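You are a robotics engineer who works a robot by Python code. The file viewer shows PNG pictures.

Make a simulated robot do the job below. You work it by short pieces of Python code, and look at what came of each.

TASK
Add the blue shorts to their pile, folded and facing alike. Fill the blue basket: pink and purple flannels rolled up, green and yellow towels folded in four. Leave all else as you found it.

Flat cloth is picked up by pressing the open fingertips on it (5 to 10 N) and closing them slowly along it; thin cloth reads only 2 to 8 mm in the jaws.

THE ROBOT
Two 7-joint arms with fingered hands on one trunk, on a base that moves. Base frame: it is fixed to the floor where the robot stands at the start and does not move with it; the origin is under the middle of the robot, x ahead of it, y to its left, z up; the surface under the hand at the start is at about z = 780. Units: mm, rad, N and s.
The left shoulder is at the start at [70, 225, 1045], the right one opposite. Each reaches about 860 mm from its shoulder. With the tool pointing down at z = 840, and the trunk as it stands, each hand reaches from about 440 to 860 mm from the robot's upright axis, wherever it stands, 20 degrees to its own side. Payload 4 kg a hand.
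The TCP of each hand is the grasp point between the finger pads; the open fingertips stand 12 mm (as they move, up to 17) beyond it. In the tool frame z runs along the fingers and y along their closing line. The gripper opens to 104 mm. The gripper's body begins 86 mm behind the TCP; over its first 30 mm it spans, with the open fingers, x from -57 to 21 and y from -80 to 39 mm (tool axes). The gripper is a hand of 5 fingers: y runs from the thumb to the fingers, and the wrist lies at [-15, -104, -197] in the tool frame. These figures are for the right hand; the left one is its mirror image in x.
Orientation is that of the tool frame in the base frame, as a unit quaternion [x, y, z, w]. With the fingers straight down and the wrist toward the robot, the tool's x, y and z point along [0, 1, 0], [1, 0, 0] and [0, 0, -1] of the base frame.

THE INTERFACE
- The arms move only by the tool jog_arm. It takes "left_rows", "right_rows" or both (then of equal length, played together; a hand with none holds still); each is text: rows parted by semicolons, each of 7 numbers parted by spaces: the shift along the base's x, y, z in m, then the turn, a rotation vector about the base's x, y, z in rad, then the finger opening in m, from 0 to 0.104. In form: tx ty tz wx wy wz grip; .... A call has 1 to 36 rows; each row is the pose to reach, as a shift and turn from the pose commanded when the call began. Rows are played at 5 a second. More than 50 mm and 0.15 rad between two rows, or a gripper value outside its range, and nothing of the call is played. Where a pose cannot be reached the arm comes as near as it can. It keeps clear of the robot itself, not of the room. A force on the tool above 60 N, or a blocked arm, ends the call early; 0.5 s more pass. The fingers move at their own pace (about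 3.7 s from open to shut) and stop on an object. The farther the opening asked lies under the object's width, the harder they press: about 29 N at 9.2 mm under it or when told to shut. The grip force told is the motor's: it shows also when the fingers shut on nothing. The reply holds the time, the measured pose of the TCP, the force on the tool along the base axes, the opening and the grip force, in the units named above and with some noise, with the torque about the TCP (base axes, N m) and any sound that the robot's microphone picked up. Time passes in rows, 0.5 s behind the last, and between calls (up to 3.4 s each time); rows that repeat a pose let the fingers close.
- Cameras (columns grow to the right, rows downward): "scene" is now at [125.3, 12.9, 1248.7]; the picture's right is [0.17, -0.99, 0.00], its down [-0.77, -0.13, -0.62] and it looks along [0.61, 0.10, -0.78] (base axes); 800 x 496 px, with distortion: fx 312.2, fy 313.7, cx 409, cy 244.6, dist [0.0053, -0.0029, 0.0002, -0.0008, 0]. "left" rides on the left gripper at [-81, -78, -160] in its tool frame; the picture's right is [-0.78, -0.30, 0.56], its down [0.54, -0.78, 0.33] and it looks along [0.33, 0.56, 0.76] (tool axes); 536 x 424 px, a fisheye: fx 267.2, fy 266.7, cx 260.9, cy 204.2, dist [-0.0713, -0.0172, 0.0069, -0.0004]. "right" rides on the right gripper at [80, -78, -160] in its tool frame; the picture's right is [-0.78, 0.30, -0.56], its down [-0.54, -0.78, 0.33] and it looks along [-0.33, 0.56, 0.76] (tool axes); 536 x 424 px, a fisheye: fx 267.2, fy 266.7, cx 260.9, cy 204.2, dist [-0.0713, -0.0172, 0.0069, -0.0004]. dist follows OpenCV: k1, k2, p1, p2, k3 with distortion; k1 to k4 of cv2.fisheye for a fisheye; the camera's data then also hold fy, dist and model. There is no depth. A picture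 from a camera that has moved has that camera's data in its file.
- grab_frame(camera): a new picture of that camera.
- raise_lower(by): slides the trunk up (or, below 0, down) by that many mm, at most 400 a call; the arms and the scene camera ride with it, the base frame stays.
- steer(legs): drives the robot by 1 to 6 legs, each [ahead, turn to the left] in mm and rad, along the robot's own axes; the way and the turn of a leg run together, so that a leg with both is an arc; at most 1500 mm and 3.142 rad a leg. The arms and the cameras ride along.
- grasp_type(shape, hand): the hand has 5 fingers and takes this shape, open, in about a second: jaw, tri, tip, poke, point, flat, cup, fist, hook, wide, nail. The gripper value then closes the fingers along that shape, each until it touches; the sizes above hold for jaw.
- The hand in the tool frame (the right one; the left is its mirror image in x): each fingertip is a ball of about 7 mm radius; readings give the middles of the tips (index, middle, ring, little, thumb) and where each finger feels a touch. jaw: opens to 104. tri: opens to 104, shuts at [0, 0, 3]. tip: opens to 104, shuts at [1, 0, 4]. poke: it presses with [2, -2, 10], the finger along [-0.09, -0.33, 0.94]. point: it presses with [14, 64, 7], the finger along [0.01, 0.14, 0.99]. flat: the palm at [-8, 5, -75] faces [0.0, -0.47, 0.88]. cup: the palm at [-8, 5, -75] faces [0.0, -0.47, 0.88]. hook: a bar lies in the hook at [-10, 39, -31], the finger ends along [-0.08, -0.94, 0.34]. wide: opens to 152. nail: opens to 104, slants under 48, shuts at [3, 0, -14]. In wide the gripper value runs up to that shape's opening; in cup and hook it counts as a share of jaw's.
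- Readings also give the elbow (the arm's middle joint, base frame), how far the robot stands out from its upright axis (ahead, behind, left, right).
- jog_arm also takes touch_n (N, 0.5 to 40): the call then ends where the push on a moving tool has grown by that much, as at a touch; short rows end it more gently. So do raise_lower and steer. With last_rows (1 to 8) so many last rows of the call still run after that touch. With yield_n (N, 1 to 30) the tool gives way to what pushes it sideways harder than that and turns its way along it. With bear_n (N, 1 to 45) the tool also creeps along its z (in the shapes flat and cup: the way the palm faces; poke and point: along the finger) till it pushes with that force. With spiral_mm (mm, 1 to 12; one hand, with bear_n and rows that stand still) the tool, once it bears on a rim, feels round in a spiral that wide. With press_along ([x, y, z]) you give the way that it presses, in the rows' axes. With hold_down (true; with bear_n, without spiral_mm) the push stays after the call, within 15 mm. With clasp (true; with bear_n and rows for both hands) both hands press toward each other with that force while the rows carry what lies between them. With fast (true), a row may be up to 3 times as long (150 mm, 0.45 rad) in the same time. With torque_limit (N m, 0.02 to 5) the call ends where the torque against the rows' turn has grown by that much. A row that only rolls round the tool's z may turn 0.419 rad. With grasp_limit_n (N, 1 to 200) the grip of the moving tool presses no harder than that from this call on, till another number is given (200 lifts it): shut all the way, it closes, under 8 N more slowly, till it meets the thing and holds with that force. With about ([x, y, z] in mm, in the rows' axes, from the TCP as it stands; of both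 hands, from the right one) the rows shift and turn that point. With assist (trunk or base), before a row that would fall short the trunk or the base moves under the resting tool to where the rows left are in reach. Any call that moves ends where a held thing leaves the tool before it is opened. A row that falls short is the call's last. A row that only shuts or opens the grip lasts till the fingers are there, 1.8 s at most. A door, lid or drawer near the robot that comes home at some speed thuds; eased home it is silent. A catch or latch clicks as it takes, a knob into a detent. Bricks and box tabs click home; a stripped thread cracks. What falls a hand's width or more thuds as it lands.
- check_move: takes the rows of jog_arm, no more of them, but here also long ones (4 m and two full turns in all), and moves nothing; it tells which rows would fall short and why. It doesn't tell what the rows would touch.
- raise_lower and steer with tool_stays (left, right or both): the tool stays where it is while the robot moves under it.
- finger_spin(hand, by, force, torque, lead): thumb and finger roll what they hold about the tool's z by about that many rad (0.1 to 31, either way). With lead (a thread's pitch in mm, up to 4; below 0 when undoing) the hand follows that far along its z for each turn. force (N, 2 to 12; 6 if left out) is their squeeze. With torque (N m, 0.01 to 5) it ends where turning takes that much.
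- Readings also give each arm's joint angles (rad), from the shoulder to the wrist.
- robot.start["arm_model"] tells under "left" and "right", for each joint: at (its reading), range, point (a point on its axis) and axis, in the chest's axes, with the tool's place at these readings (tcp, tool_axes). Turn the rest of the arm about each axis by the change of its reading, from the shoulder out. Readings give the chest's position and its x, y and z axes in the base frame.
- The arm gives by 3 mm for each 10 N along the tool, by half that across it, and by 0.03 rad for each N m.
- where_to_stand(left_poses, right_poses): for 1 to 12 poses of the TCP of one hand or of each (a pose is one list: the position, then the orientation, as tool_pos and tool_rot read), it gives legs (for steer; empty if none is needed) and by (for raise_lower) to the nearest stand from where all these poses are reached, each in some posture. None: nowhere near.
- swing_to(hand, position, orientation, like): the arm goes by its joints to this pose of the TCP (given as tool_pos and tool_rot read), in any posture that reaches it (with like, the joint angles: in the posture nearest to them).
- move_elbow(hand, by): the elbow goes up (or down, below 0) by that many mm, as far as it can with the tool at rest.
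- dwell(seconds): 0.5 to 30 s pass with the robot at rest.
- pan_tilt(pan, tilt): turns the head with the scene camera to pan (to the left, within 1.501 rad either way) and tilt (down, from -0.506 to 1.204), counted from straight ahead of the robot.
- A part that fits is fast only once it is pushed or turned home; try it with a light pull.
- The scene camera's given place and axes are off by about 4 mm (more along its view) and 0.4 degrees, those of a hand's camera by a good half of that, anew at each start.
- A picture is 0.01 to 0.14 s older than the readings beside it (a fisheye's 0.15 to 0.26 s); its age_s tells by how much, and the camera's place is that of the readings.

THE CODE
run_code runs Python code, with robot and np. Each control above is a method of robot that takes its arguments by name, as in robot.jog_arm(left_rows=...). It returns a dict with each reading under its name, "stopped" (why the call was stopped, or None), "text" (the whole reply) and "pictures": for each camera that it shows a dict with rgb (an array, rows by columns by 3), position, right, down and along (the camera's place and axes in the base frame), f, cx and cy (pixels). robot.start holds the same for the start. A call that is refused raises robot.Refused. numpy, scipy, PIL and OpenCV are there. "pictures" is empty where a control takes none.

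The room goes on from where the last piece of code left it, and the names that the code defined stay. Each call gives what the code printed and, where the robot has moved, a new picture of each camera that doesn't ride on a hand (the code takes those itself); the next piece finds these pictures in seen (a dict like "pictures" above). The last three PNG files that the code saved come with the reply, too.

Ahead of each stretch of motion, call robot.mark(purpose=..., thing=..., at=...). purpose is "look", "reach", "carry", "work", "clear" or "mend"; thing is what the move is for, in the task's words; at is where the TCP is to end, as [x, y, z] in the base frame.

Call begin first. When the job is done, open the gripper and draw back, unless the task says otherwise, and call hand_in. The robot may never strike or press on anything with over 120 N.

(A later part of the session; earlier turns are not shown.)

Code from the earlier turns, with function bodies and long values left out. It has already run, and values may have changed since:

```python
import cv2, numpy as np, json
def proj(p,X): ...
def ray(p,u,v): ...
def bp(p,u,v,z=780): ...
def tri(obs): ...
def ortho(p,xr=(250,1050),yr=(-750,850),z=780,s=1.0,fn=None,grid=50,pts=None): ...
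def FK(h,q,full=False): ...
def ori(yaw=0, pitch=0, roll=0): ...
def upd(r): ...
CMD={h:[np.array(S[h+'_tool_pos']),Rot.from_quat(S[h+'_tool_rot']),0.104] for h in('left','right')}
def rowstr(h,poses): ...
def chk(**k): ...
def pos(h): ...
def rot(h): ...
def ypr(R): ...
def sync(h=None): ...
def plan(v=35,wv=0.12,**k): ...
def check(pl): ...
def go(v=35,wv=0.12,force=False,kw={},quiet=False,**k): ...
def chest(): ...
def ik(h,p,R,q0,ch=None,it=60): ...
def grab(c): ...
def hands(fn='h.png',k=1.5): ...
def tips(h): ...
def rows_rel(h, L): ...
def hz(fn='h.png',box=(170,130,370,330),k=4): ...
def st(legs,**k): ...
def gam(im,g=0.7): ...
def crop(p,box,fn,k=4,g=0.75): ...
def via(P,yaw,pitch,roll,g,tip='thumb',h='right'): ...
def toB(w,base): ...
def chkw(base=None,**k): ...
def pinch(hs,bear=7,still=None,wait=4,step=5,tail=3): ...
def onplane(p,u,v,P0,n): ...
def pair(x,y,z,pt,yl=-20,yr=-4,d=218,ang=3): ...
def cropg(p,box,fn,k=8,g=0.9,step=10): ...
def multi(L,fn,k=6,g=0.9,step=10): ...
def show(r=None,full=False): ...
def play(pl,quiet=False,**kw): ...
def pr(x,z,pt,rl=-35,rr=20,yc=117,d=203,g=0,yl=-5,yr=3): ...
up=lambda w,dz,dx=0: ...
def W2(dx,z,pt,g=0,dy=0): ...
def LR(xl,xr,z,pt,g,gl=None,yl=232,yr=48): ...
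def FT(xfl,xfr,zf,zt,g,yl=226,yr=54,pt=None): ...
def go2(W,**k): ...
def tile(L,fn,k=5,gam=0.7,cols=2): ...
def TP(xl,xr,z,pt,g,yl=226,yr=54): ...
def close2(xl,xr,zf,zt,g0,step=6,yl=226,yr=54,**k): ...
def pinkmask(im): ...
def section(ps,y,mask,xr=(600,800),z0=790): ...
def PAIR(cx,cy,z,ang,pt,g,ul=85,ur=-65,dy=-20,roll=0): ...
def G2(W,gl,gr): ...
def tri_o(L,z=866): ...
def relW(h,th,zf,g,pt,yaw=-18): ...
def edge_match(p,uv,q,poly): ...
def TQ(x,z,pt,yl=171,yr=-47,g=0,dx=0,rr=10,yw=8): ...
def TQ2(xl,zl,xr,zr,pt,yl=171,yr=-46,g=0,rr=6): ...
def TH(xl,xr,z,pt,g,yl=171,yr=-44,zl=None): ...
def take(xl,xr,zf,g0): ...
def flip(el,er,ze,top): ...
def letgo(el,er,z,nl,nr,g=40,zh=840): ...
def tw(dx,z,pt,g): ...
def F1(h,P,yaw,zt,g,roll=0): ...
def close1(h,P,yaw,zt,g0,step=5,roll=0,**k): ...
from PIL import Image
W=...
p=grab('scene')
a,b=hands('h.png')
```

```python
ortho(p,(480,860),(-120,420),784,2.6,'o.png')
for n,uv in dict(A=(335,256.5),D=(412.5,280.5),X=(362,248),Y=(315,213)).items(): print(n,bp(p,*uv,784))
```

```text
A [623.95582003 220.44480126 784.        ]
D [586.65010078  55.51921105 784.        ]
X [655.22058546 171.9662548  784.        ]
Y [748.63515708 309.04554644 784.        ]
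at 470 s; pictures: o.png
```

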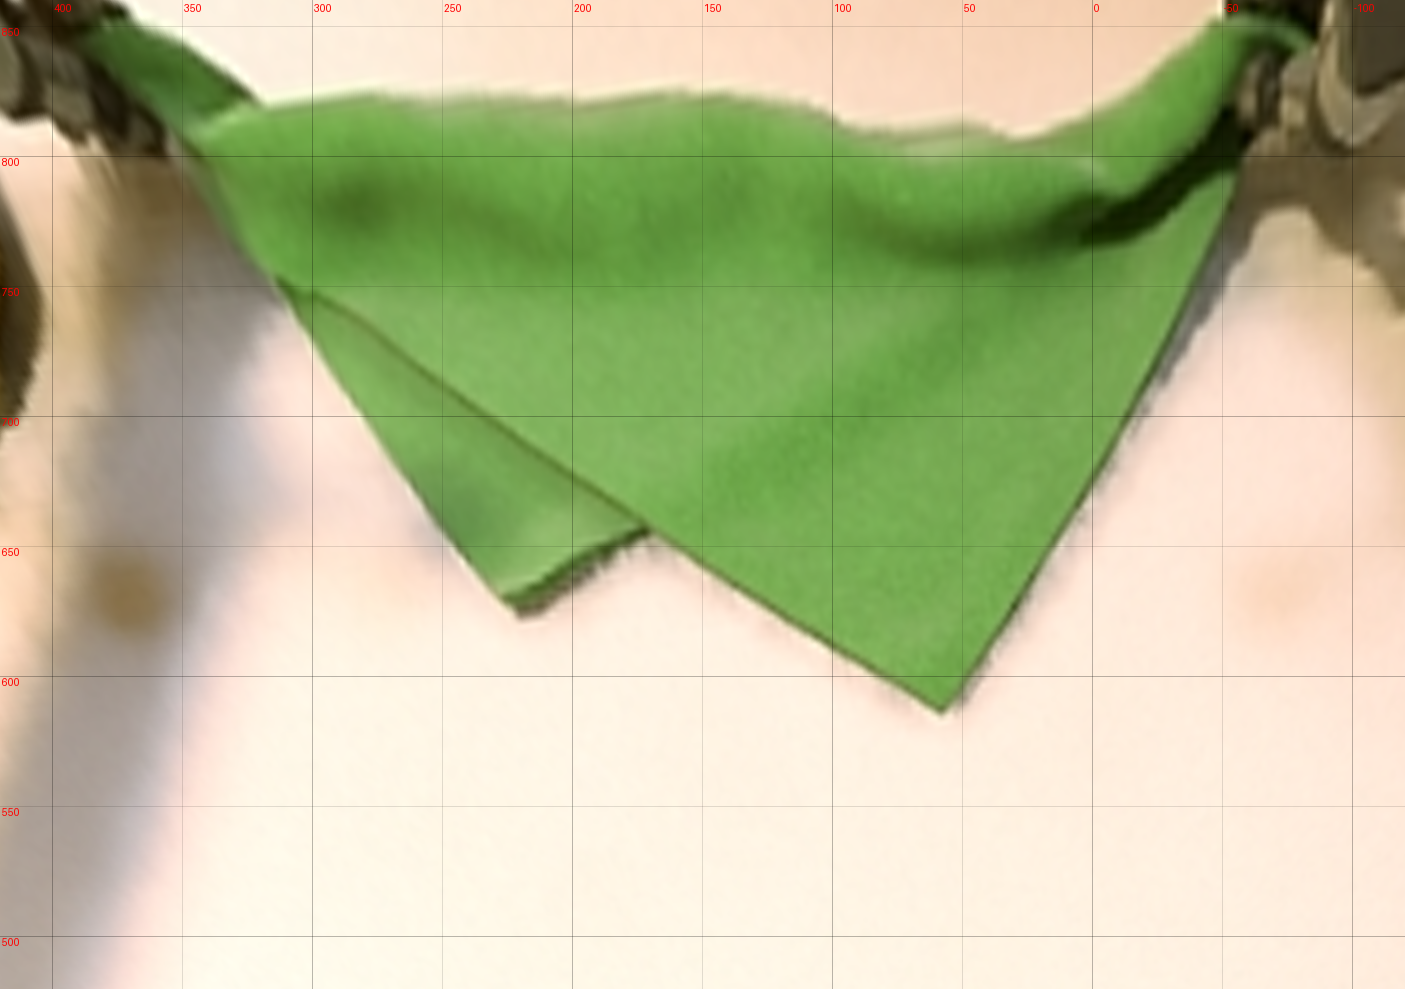

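```python
robot.mark(purpose='reach',thing='green towel',at=[630,232,850])
W=[(787,347,816,-5,22,-14,14),(790,352,820,-5,20,-14,34),(790,362,850,-5,16,-12,55),(730,320,885,-6,10,-8,66),(632,235,860,-8,4,0,70)]
r=go(left=W,v=[3,5,15,35,35])
p=grab('scene'); a,b=hands('h.png')
ortho(p,(480,860),(-120,420),784,2.2,'o.png')
ortho(a,(560,760),(120,340),784,4,'o2.png')
```

```text
left [632.5, 235.0, 860.1] ypr [-8.0, 4.0, 0.0] w 71.3 gf 0.1 F [1.6, 0.6, -0.9] elb [321.0, 506.0, 1027.0] q [1.45, 1.04, -1.42, 2.05, 0.99, -1.17, 0.91]
right [785.0, -57.2, 816.4] ypr [-0.0, 24.0, 30.0] w 0.0 gf 29.3 F [0.5, -1.6, -2.2] elb [428.0, -410.0, 934.0] q [1.12, 0.69, -1.31, 1.63, 0.37, -0.62, 1.48]
t 472.7 base [93.6, -4.7, 0.051] chest z 1045.2
at 473 s; pictures: scene, h.png, o.png, o2.png
```

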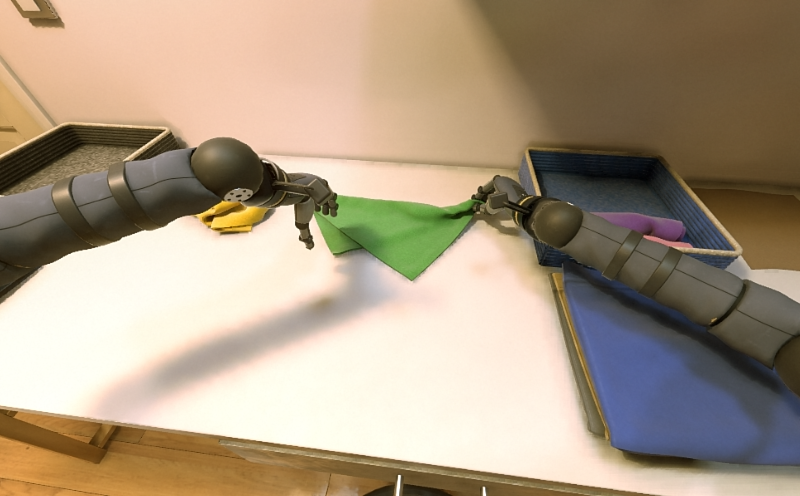

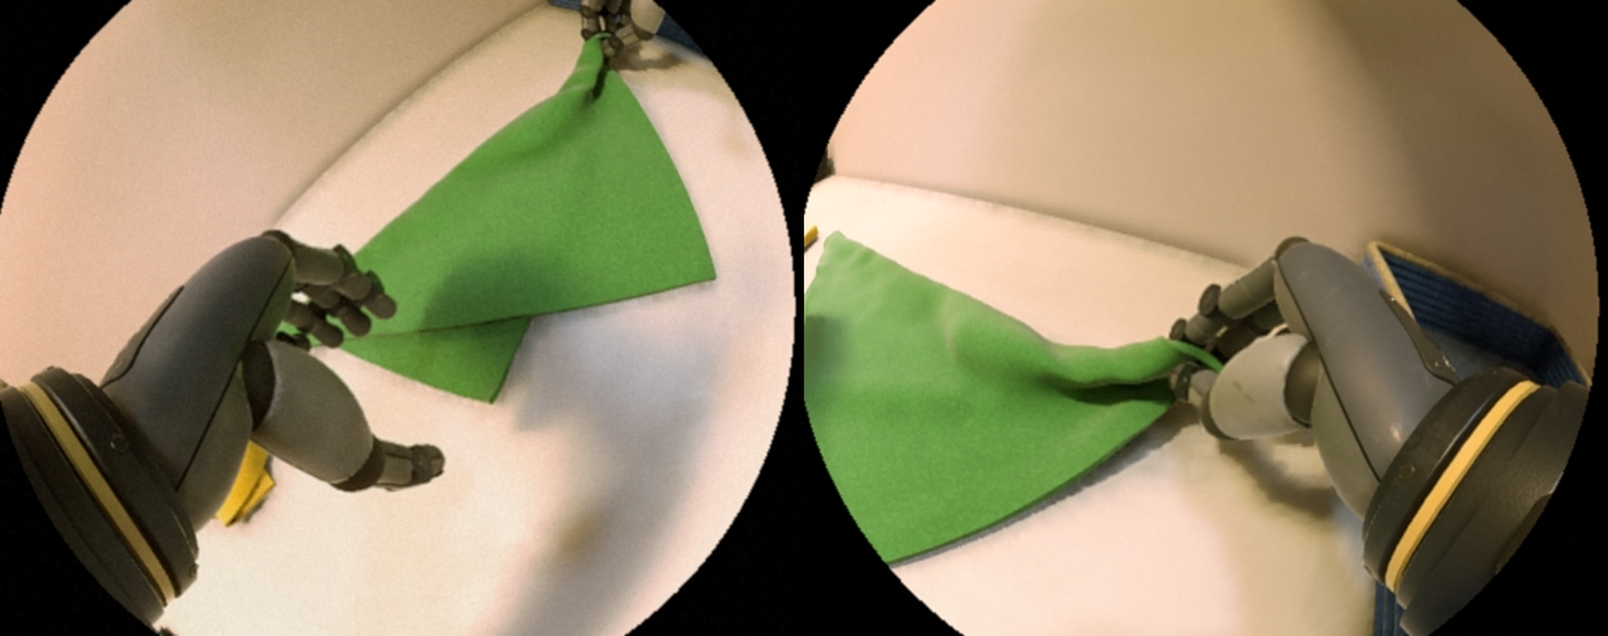

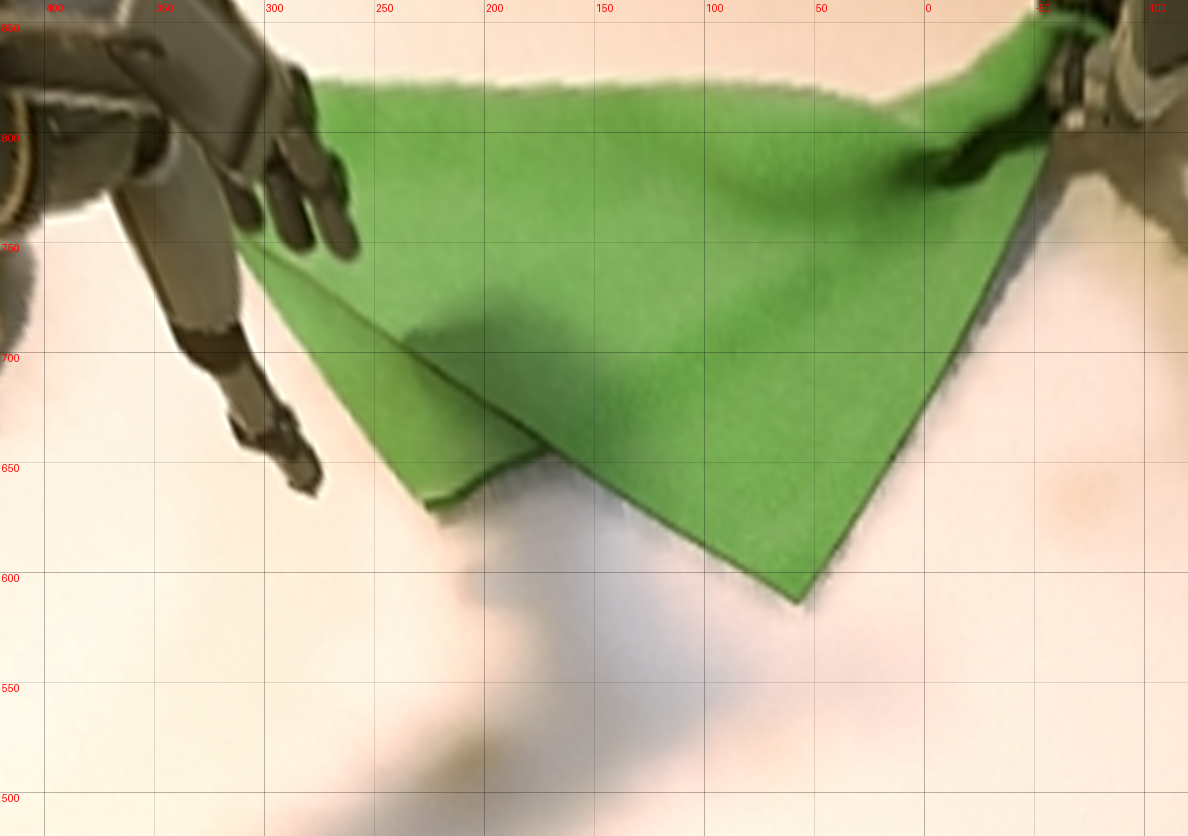

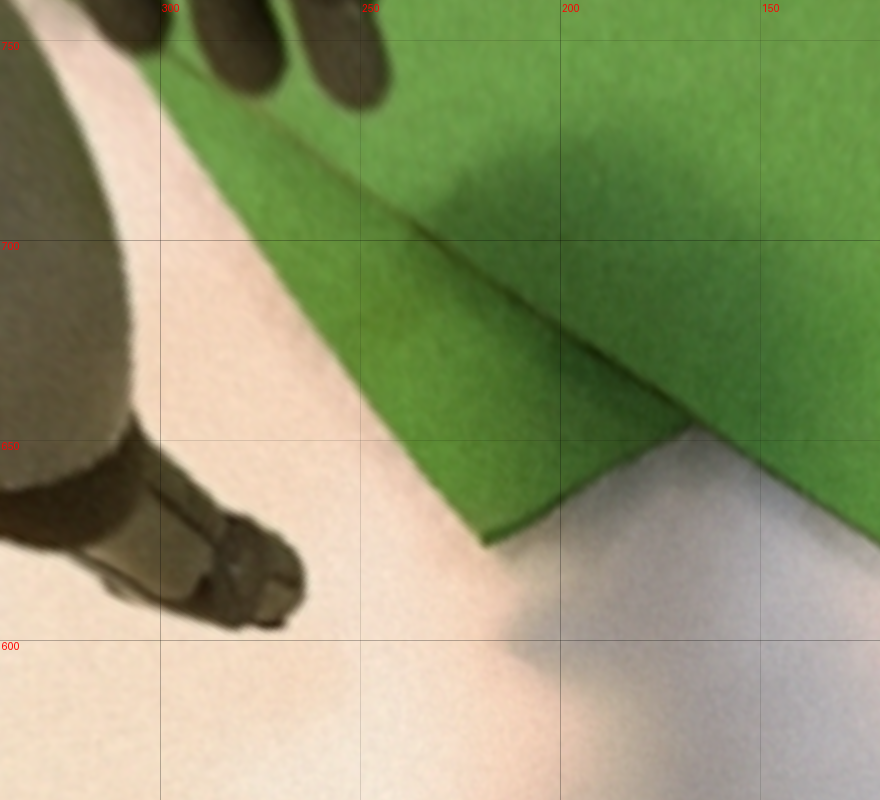

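```python
P=(670,217,791)
w=F1('left',P,-7,786,46)
robot.mark(purpose='reach',thing='green towel',at=[round(v) for v in w[:3]])
r=go(left=[up(w,25)[:6]+(50,),up(w,8),w],v=[20,8,4])
print(tips('left'))
if not r['stopped']:
    r=close1('left',P,-7,786,46)
    a,b=hands('h.png')
    print([l for l in r['text'].split('\n') if 'touch' in l or 'feel' in l])
```

```text
> left_touch: [-, -, -, -, [-3.2, -32.9, 12.2]]
left [639.9, 218.3, 794.5] ypr [-7.0, 4.0, -0.0] w 43.7 gf 0.1 F [1.2, 0.8, 5.4] elb [334.0, 494.0, 1000.0] q [1.33, 0.98, -1.48, 2.01, 0.8, -1.08, 1.02]
right [784.5, -57.0, 817.0] ypr [-0.0, 24.0, 30.0] w 0.0 gf 28.6 F [0.4, -2.0, -1.1] elb [427.0, -409.0, 935.0] q [1.12, 0.69, -1.31, 1.63, 0.36, -0.62, 1.49]
t 474.4 base [93.6, -4.7, 0.051] chest z 1046.6
[[669. 209. 793.]
 [671. 225. 792.]
 [674. 242. 797.]
 [676. 256. 809.]
 [611. 222. 790.]]
left [657.6, 215.7, 792.2] ypr [-7.0, 13.0, -0.0] w 5.3 gf 29.6 F [-0.3, 0.4, 1.3] elb [327.0, 497.0, 987.0] q [1.25, 0.99, -1.47, 2.03, 0.57, -0.99, 1.13]
right [784.8, -57.0, 816.5] ypr [-0.0, 24.0, 30.0] w 0.0 gf 29.2 F [-0.8, -0.9, -0.7] elb [427.0, -409.0, 935.0] q [1.12, 0.69, -1.31, 1.63, 0.36, -0.62, 1.49]
t 477.4 base [93.6, -4.7, 0.051] chest z 1046.5
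[]
at 477 s; pictures: scene, h.png
```

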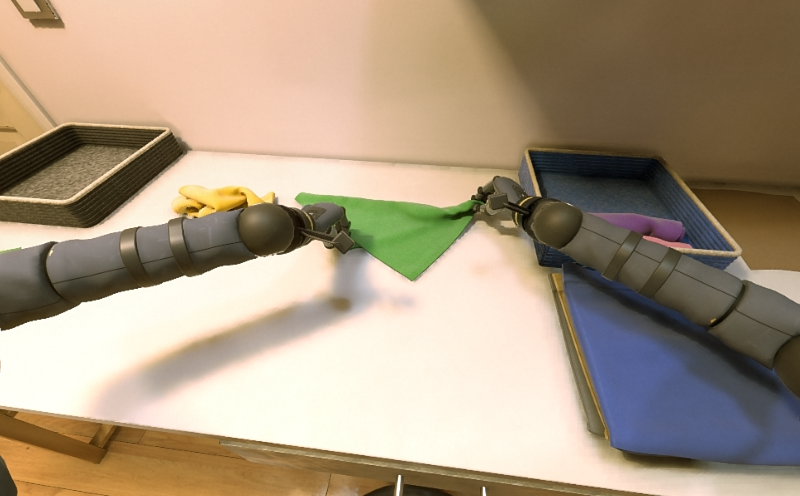

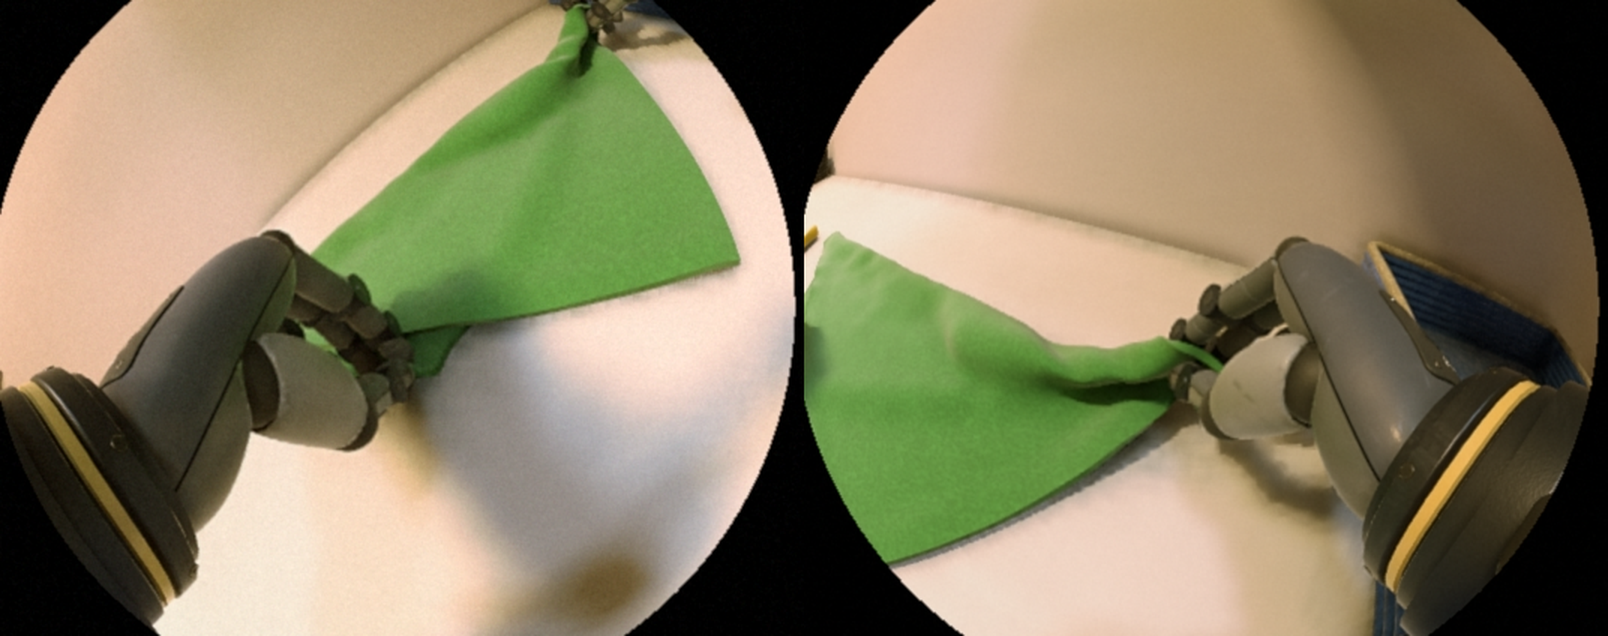

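```python
robot.mark(purpose='work',thing='green towel',at=[750,95,1095])
W=[((650,219,803,-7,11,0,0),(790,-48,870,0,22,29,0)),
   ((635,222,815,-7,8,-2,0),(780,10,990,5,16,24,0)),
   ((620,222,830,-7,5,-4,0),(750,90,1095,10,12,18,0))]
for l,r_ in W: print(np.linalg.norm(np.array(l[:3])-r_[:3]))
r=go2(W,v=32)
p=grab('scene'); a,b=hands('h.png')
Image.fromarray(p['rgb']).resize((1600,992),Image.LANCZOS).save('s.png')
```

```text
308.8332883612128
310.795752866734
323.34037793013107
left [620.8, 222.2, 829.6] ypr [-7.0, 5.0, -4.0] w 1.6 gf 29.5 F [1.1, -0.9, 2.4] elb [313.0, 509.0, 1015.0] q [1.38, 1.06, -1.45, 2.1, 0.9, -1.08, 1.02]
right [749.7, 91.0, 1094.6] ypr [10.0, 12.0, 18.0] w 0.0 gf 29.0 F [-1.5, 0.9, -3.2] elb [492.0, -263.0, 1135.0] q [1.83, 0.22, -1.31, 1.26, 1.18, -1.21, 1.05]
t 480.1 base [93.6, -4.7, 0.051] chest z 1046.9
at 480 s; pictures: scene, h.png, s.png
```

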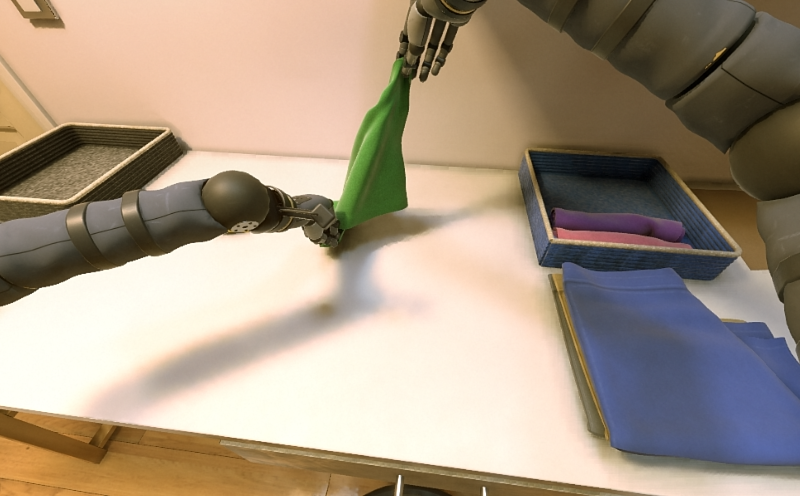

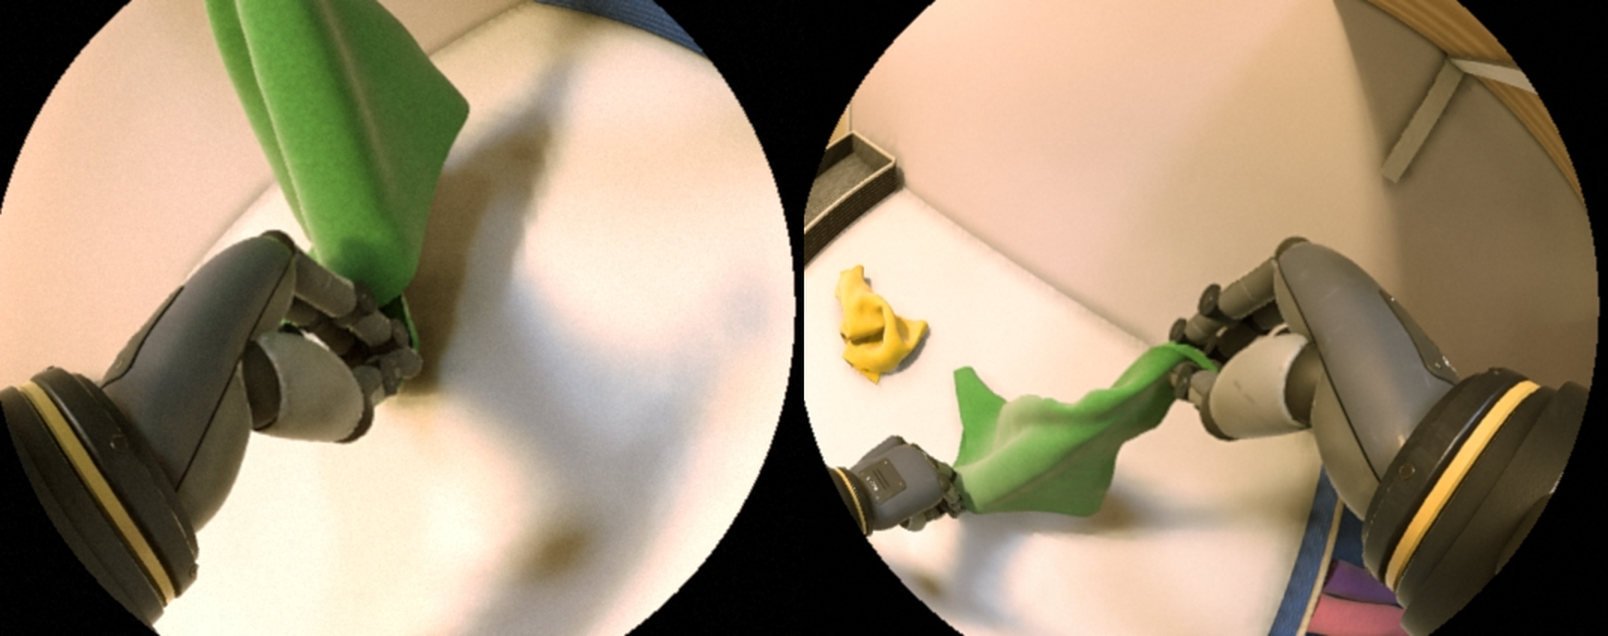

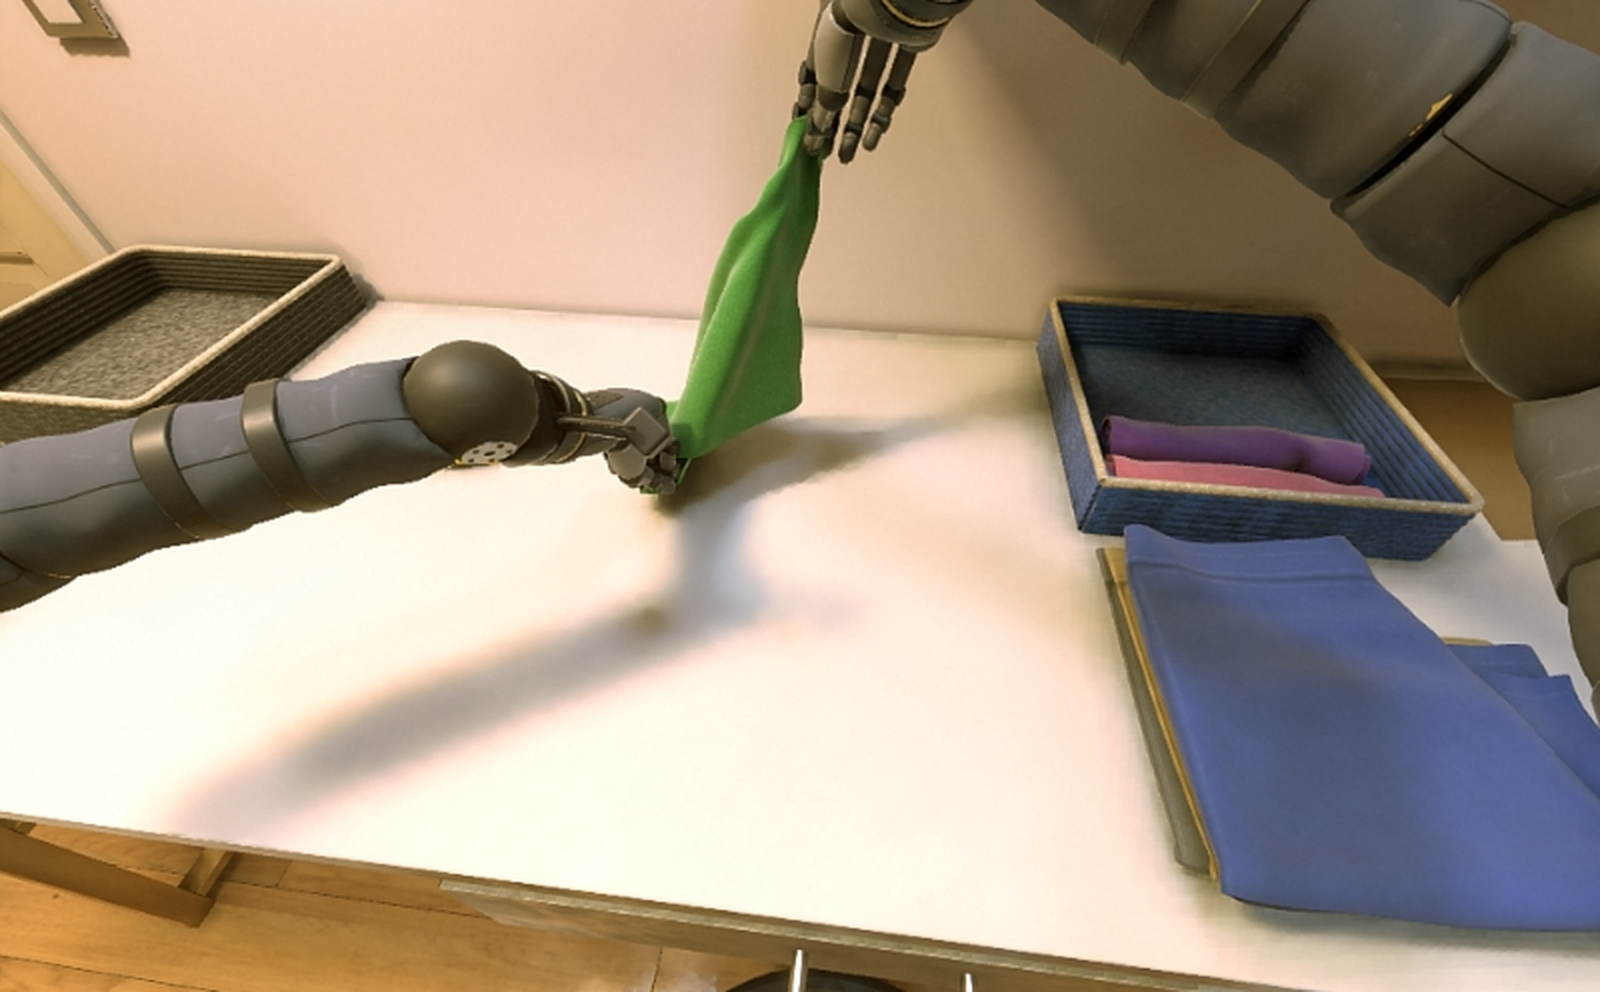

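```python
D_=tri([(p,401,203),(a,312.5,72),(b,196,343)]); X_=tri([(p,343,228),(a,265,199),(b,112,340)]); B_=bp(b,107,246,784)
print(D_,X_,B_,np.linalg.norm(D_[0]-X_[0]))
tile([(p,(290,40,450,270)),(a,(120,0,340,270)),(b,(80,200,300,370))],'t.png',3,0.8,3)
```

```text
(array([720.6,  96.5, 859.8]), [[1.0, 0.3], [3.6, -2.2], [-3.2, -2.6]]) (array([642.3, 196.9, 850.5]), [[0.9, -0.3], [0.9, 0.9], [-0.9, -0.6]]) [789.00293499 336.56193292 784.        ] 127.6618188809795
at 480 s; pictures: t.png
```

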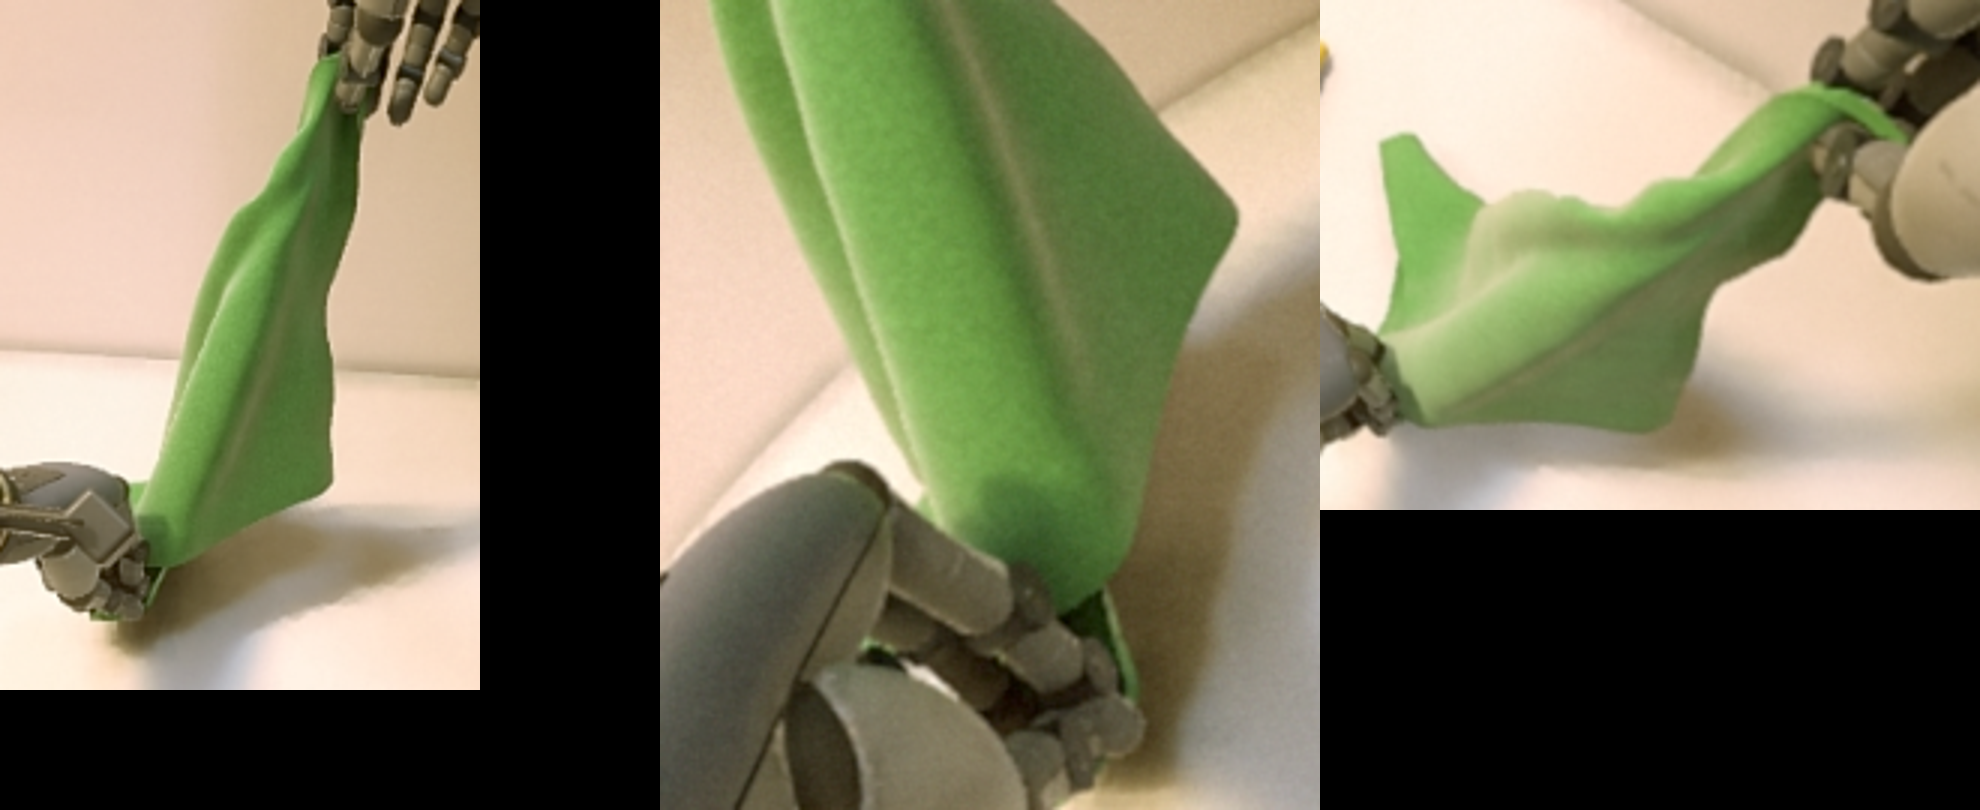

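```python
robot.mark(purpose='mend',thing='green towel',at=[700,-35,815])
W=[((612,250,818,-15,5,-8,0),(660,95,1070,5,14,18,0)),
   ((605,272,808,-22,5,-10,0),(590,110,1022,0,16,20,0)),
   ((615,280,804,-20,6,-8,0),(640,60,965,-3,18,22,0)),
   ((620,284,802,-16,6,-6,0),(680,5,890,-6,19,24,0)),
   ((622,286,800,-14,6,-5,0),(700,-35,812,-8,20,25,0))]
for l,r_ in W: print(np.linalg.norm(np.array(l[:3])-r_[:3]))
r=go2(W,v=[28,20,22,22,22])
p=grab('scene'); a,b=hands('h.png')
ortho(p,(440,960),(-160,440),784,2,'o.png')
```

```text
299.7215374309961
268.8215021161812
273.76267093962974
298.63857754817946
330.55861809972527
left [622.3, 285.3, 799.6] ypr [-14.0, 6.0, -5.0] w 1.6 gf 28.7 F [-1.9, -1.2, -0.1] elb [262.0, 532.0, 1014.0] q [1.3, 1.23, -1.45, 1.98, 1.09, -0.79, 0.64]
right [701.1, -36.0, 811.9] ypr [-8.0, 20.0, 25.0] w 0.0 gf 29.0 F [0.2, 0.1, -0.3] elb [449.0, -405.0, 992.0] q [1.38, 0.68, -1.69, 1.96, 0.24, -1.09, 1.96]
t 485.2 base [93.6, -4.7, 0.051] chest z 1047.0
at 485 s; pictures: scene, h.png, o.png
```

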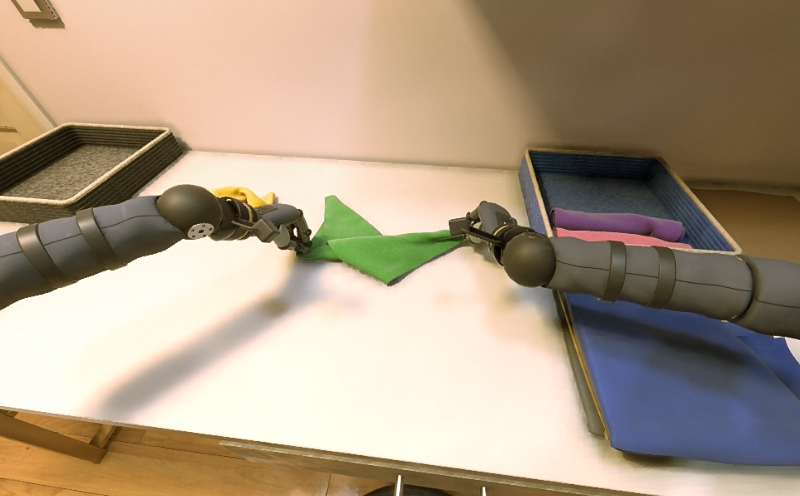

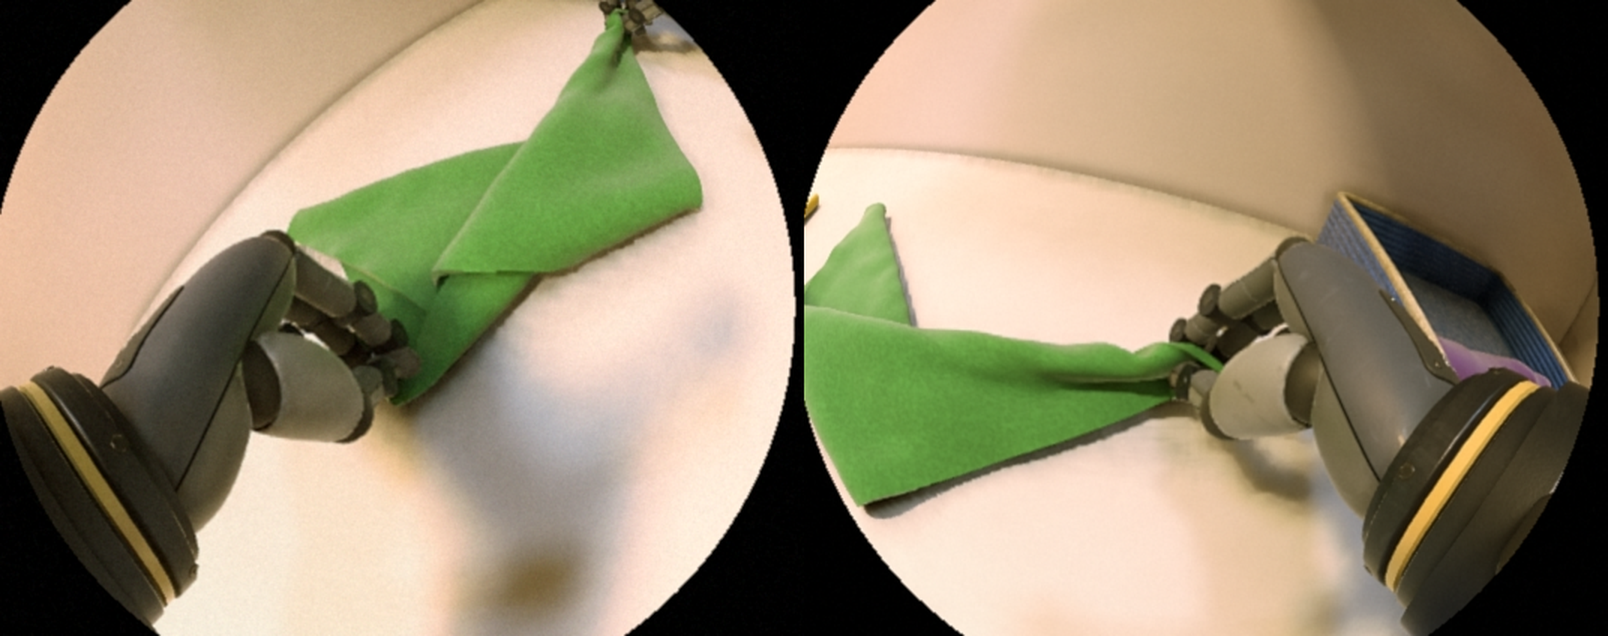

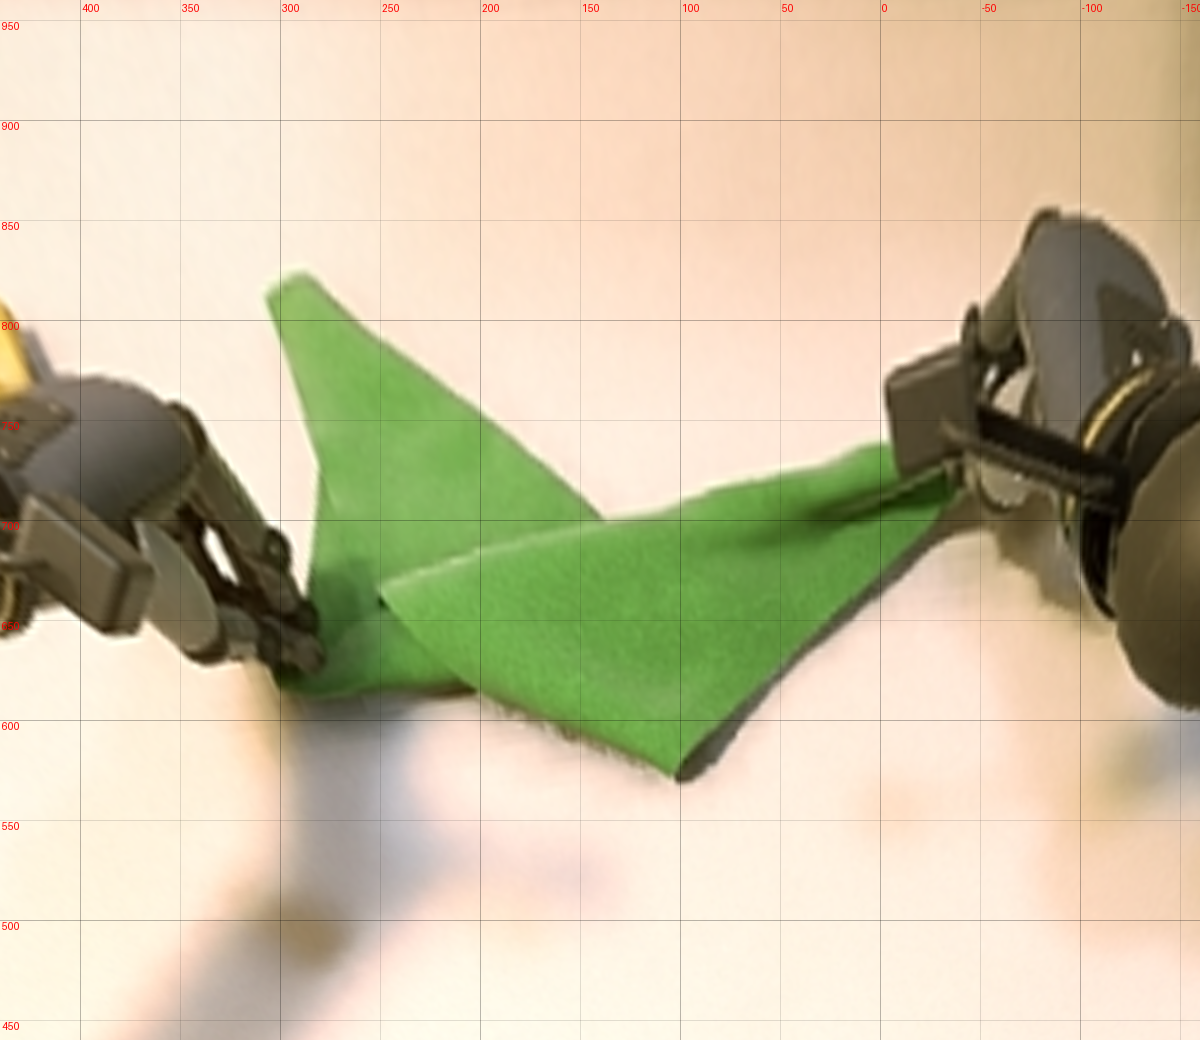

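```python
robot.mark(purpose='mend',thing='green towel',at=[580,95,850])
W=[(701,-37,813,-8,19,25,14),(703,-45,817,-8,17,25,34),(703,-65,850,-6,14,22,52),(650,-10,885,2,10,12,60),(580,95,855,10,5,0,58)]
r=go(right=W,v=[3,5,15,35,35])
p=grab('scene'); a,b=hands('h.png')
ortho(b,(500,800),(-100,260),786,3,'o.png')
```

```text
left [622.2, 286.6, 798.5] ypr [-14.0, 6.0, -5.0] w 1.6 gf 28.8 F [-0.5, 1.2, 1.5] elb [262.0, 532.0, 1014.0] q [1.3, 1.23, -1.45, 1.98, 1.09, -0.78, 0.64]
right [579.3, 95.4, 855.4] ypr [10.0, 5.0, 0.0] w 58.3 gf 0.0 F [0.3, -1.8, 0.5] elb [503.0, -246.0, 1085.0] q [1.7, 0.17, -1.7, 1.9, 0.92, -1.48, 1.68]
t 488.1 base [93.6, -4.7, 0.051] chest z 1046.2
at 488 s; pictures: scene, h.png, o.png
```

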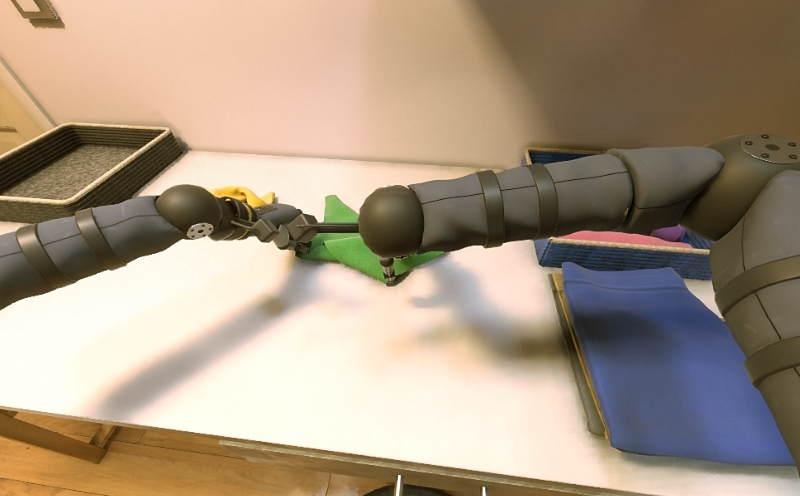

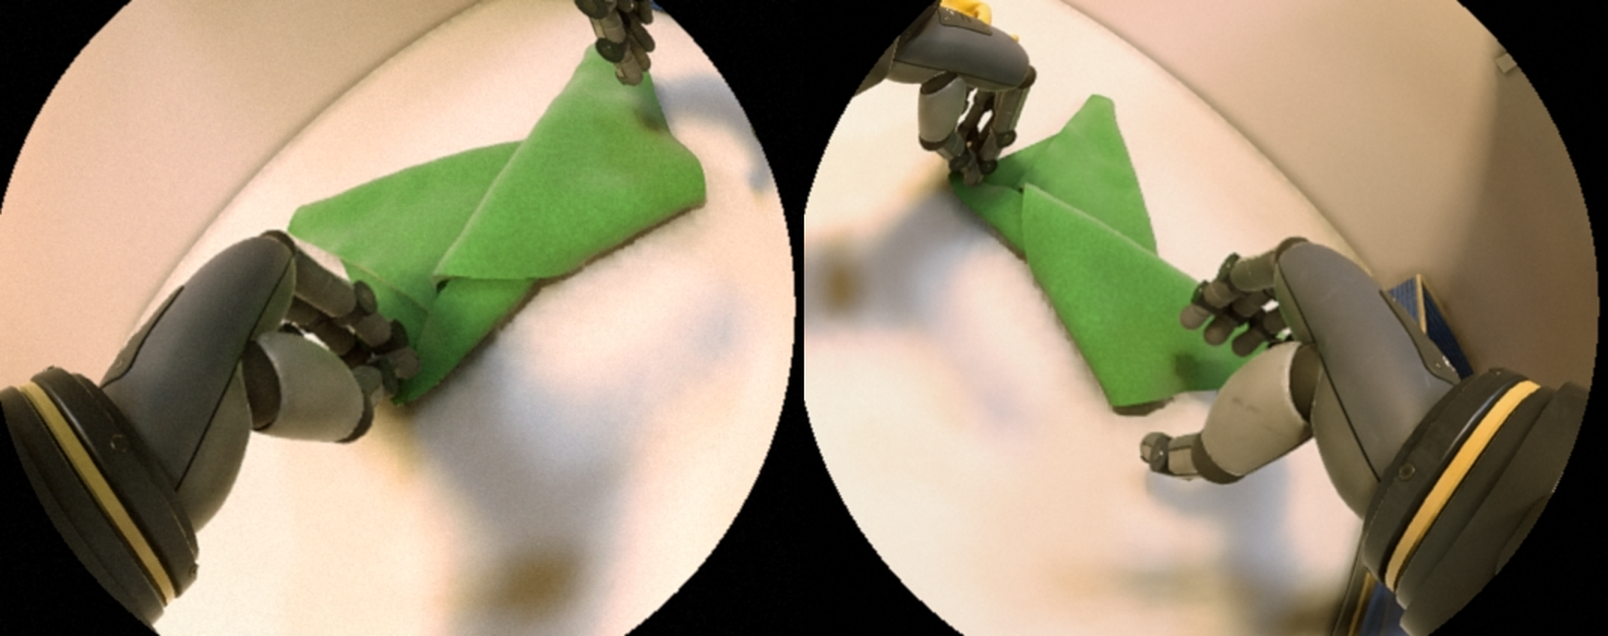

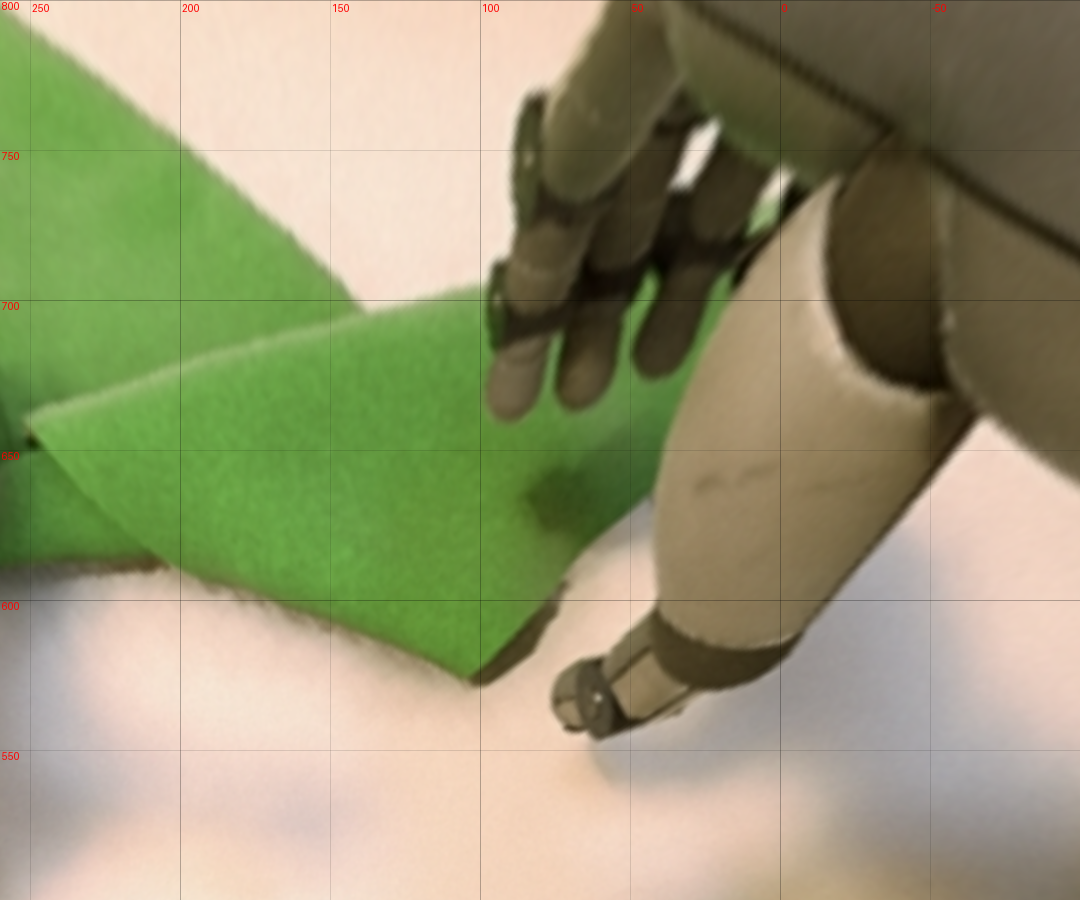

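```python
multi([(a,(340,20,490,200)),(b,(140,160,310,290))],'t.png',5,0.75,10)
print(tri([(a,470,135),(b,206,270)]))
```

```text
(array([569.7, 106.4, 796.9]), [[0.0, 0.0], [0.0, -0.0]])
at 488 s; pictures: t.png
```

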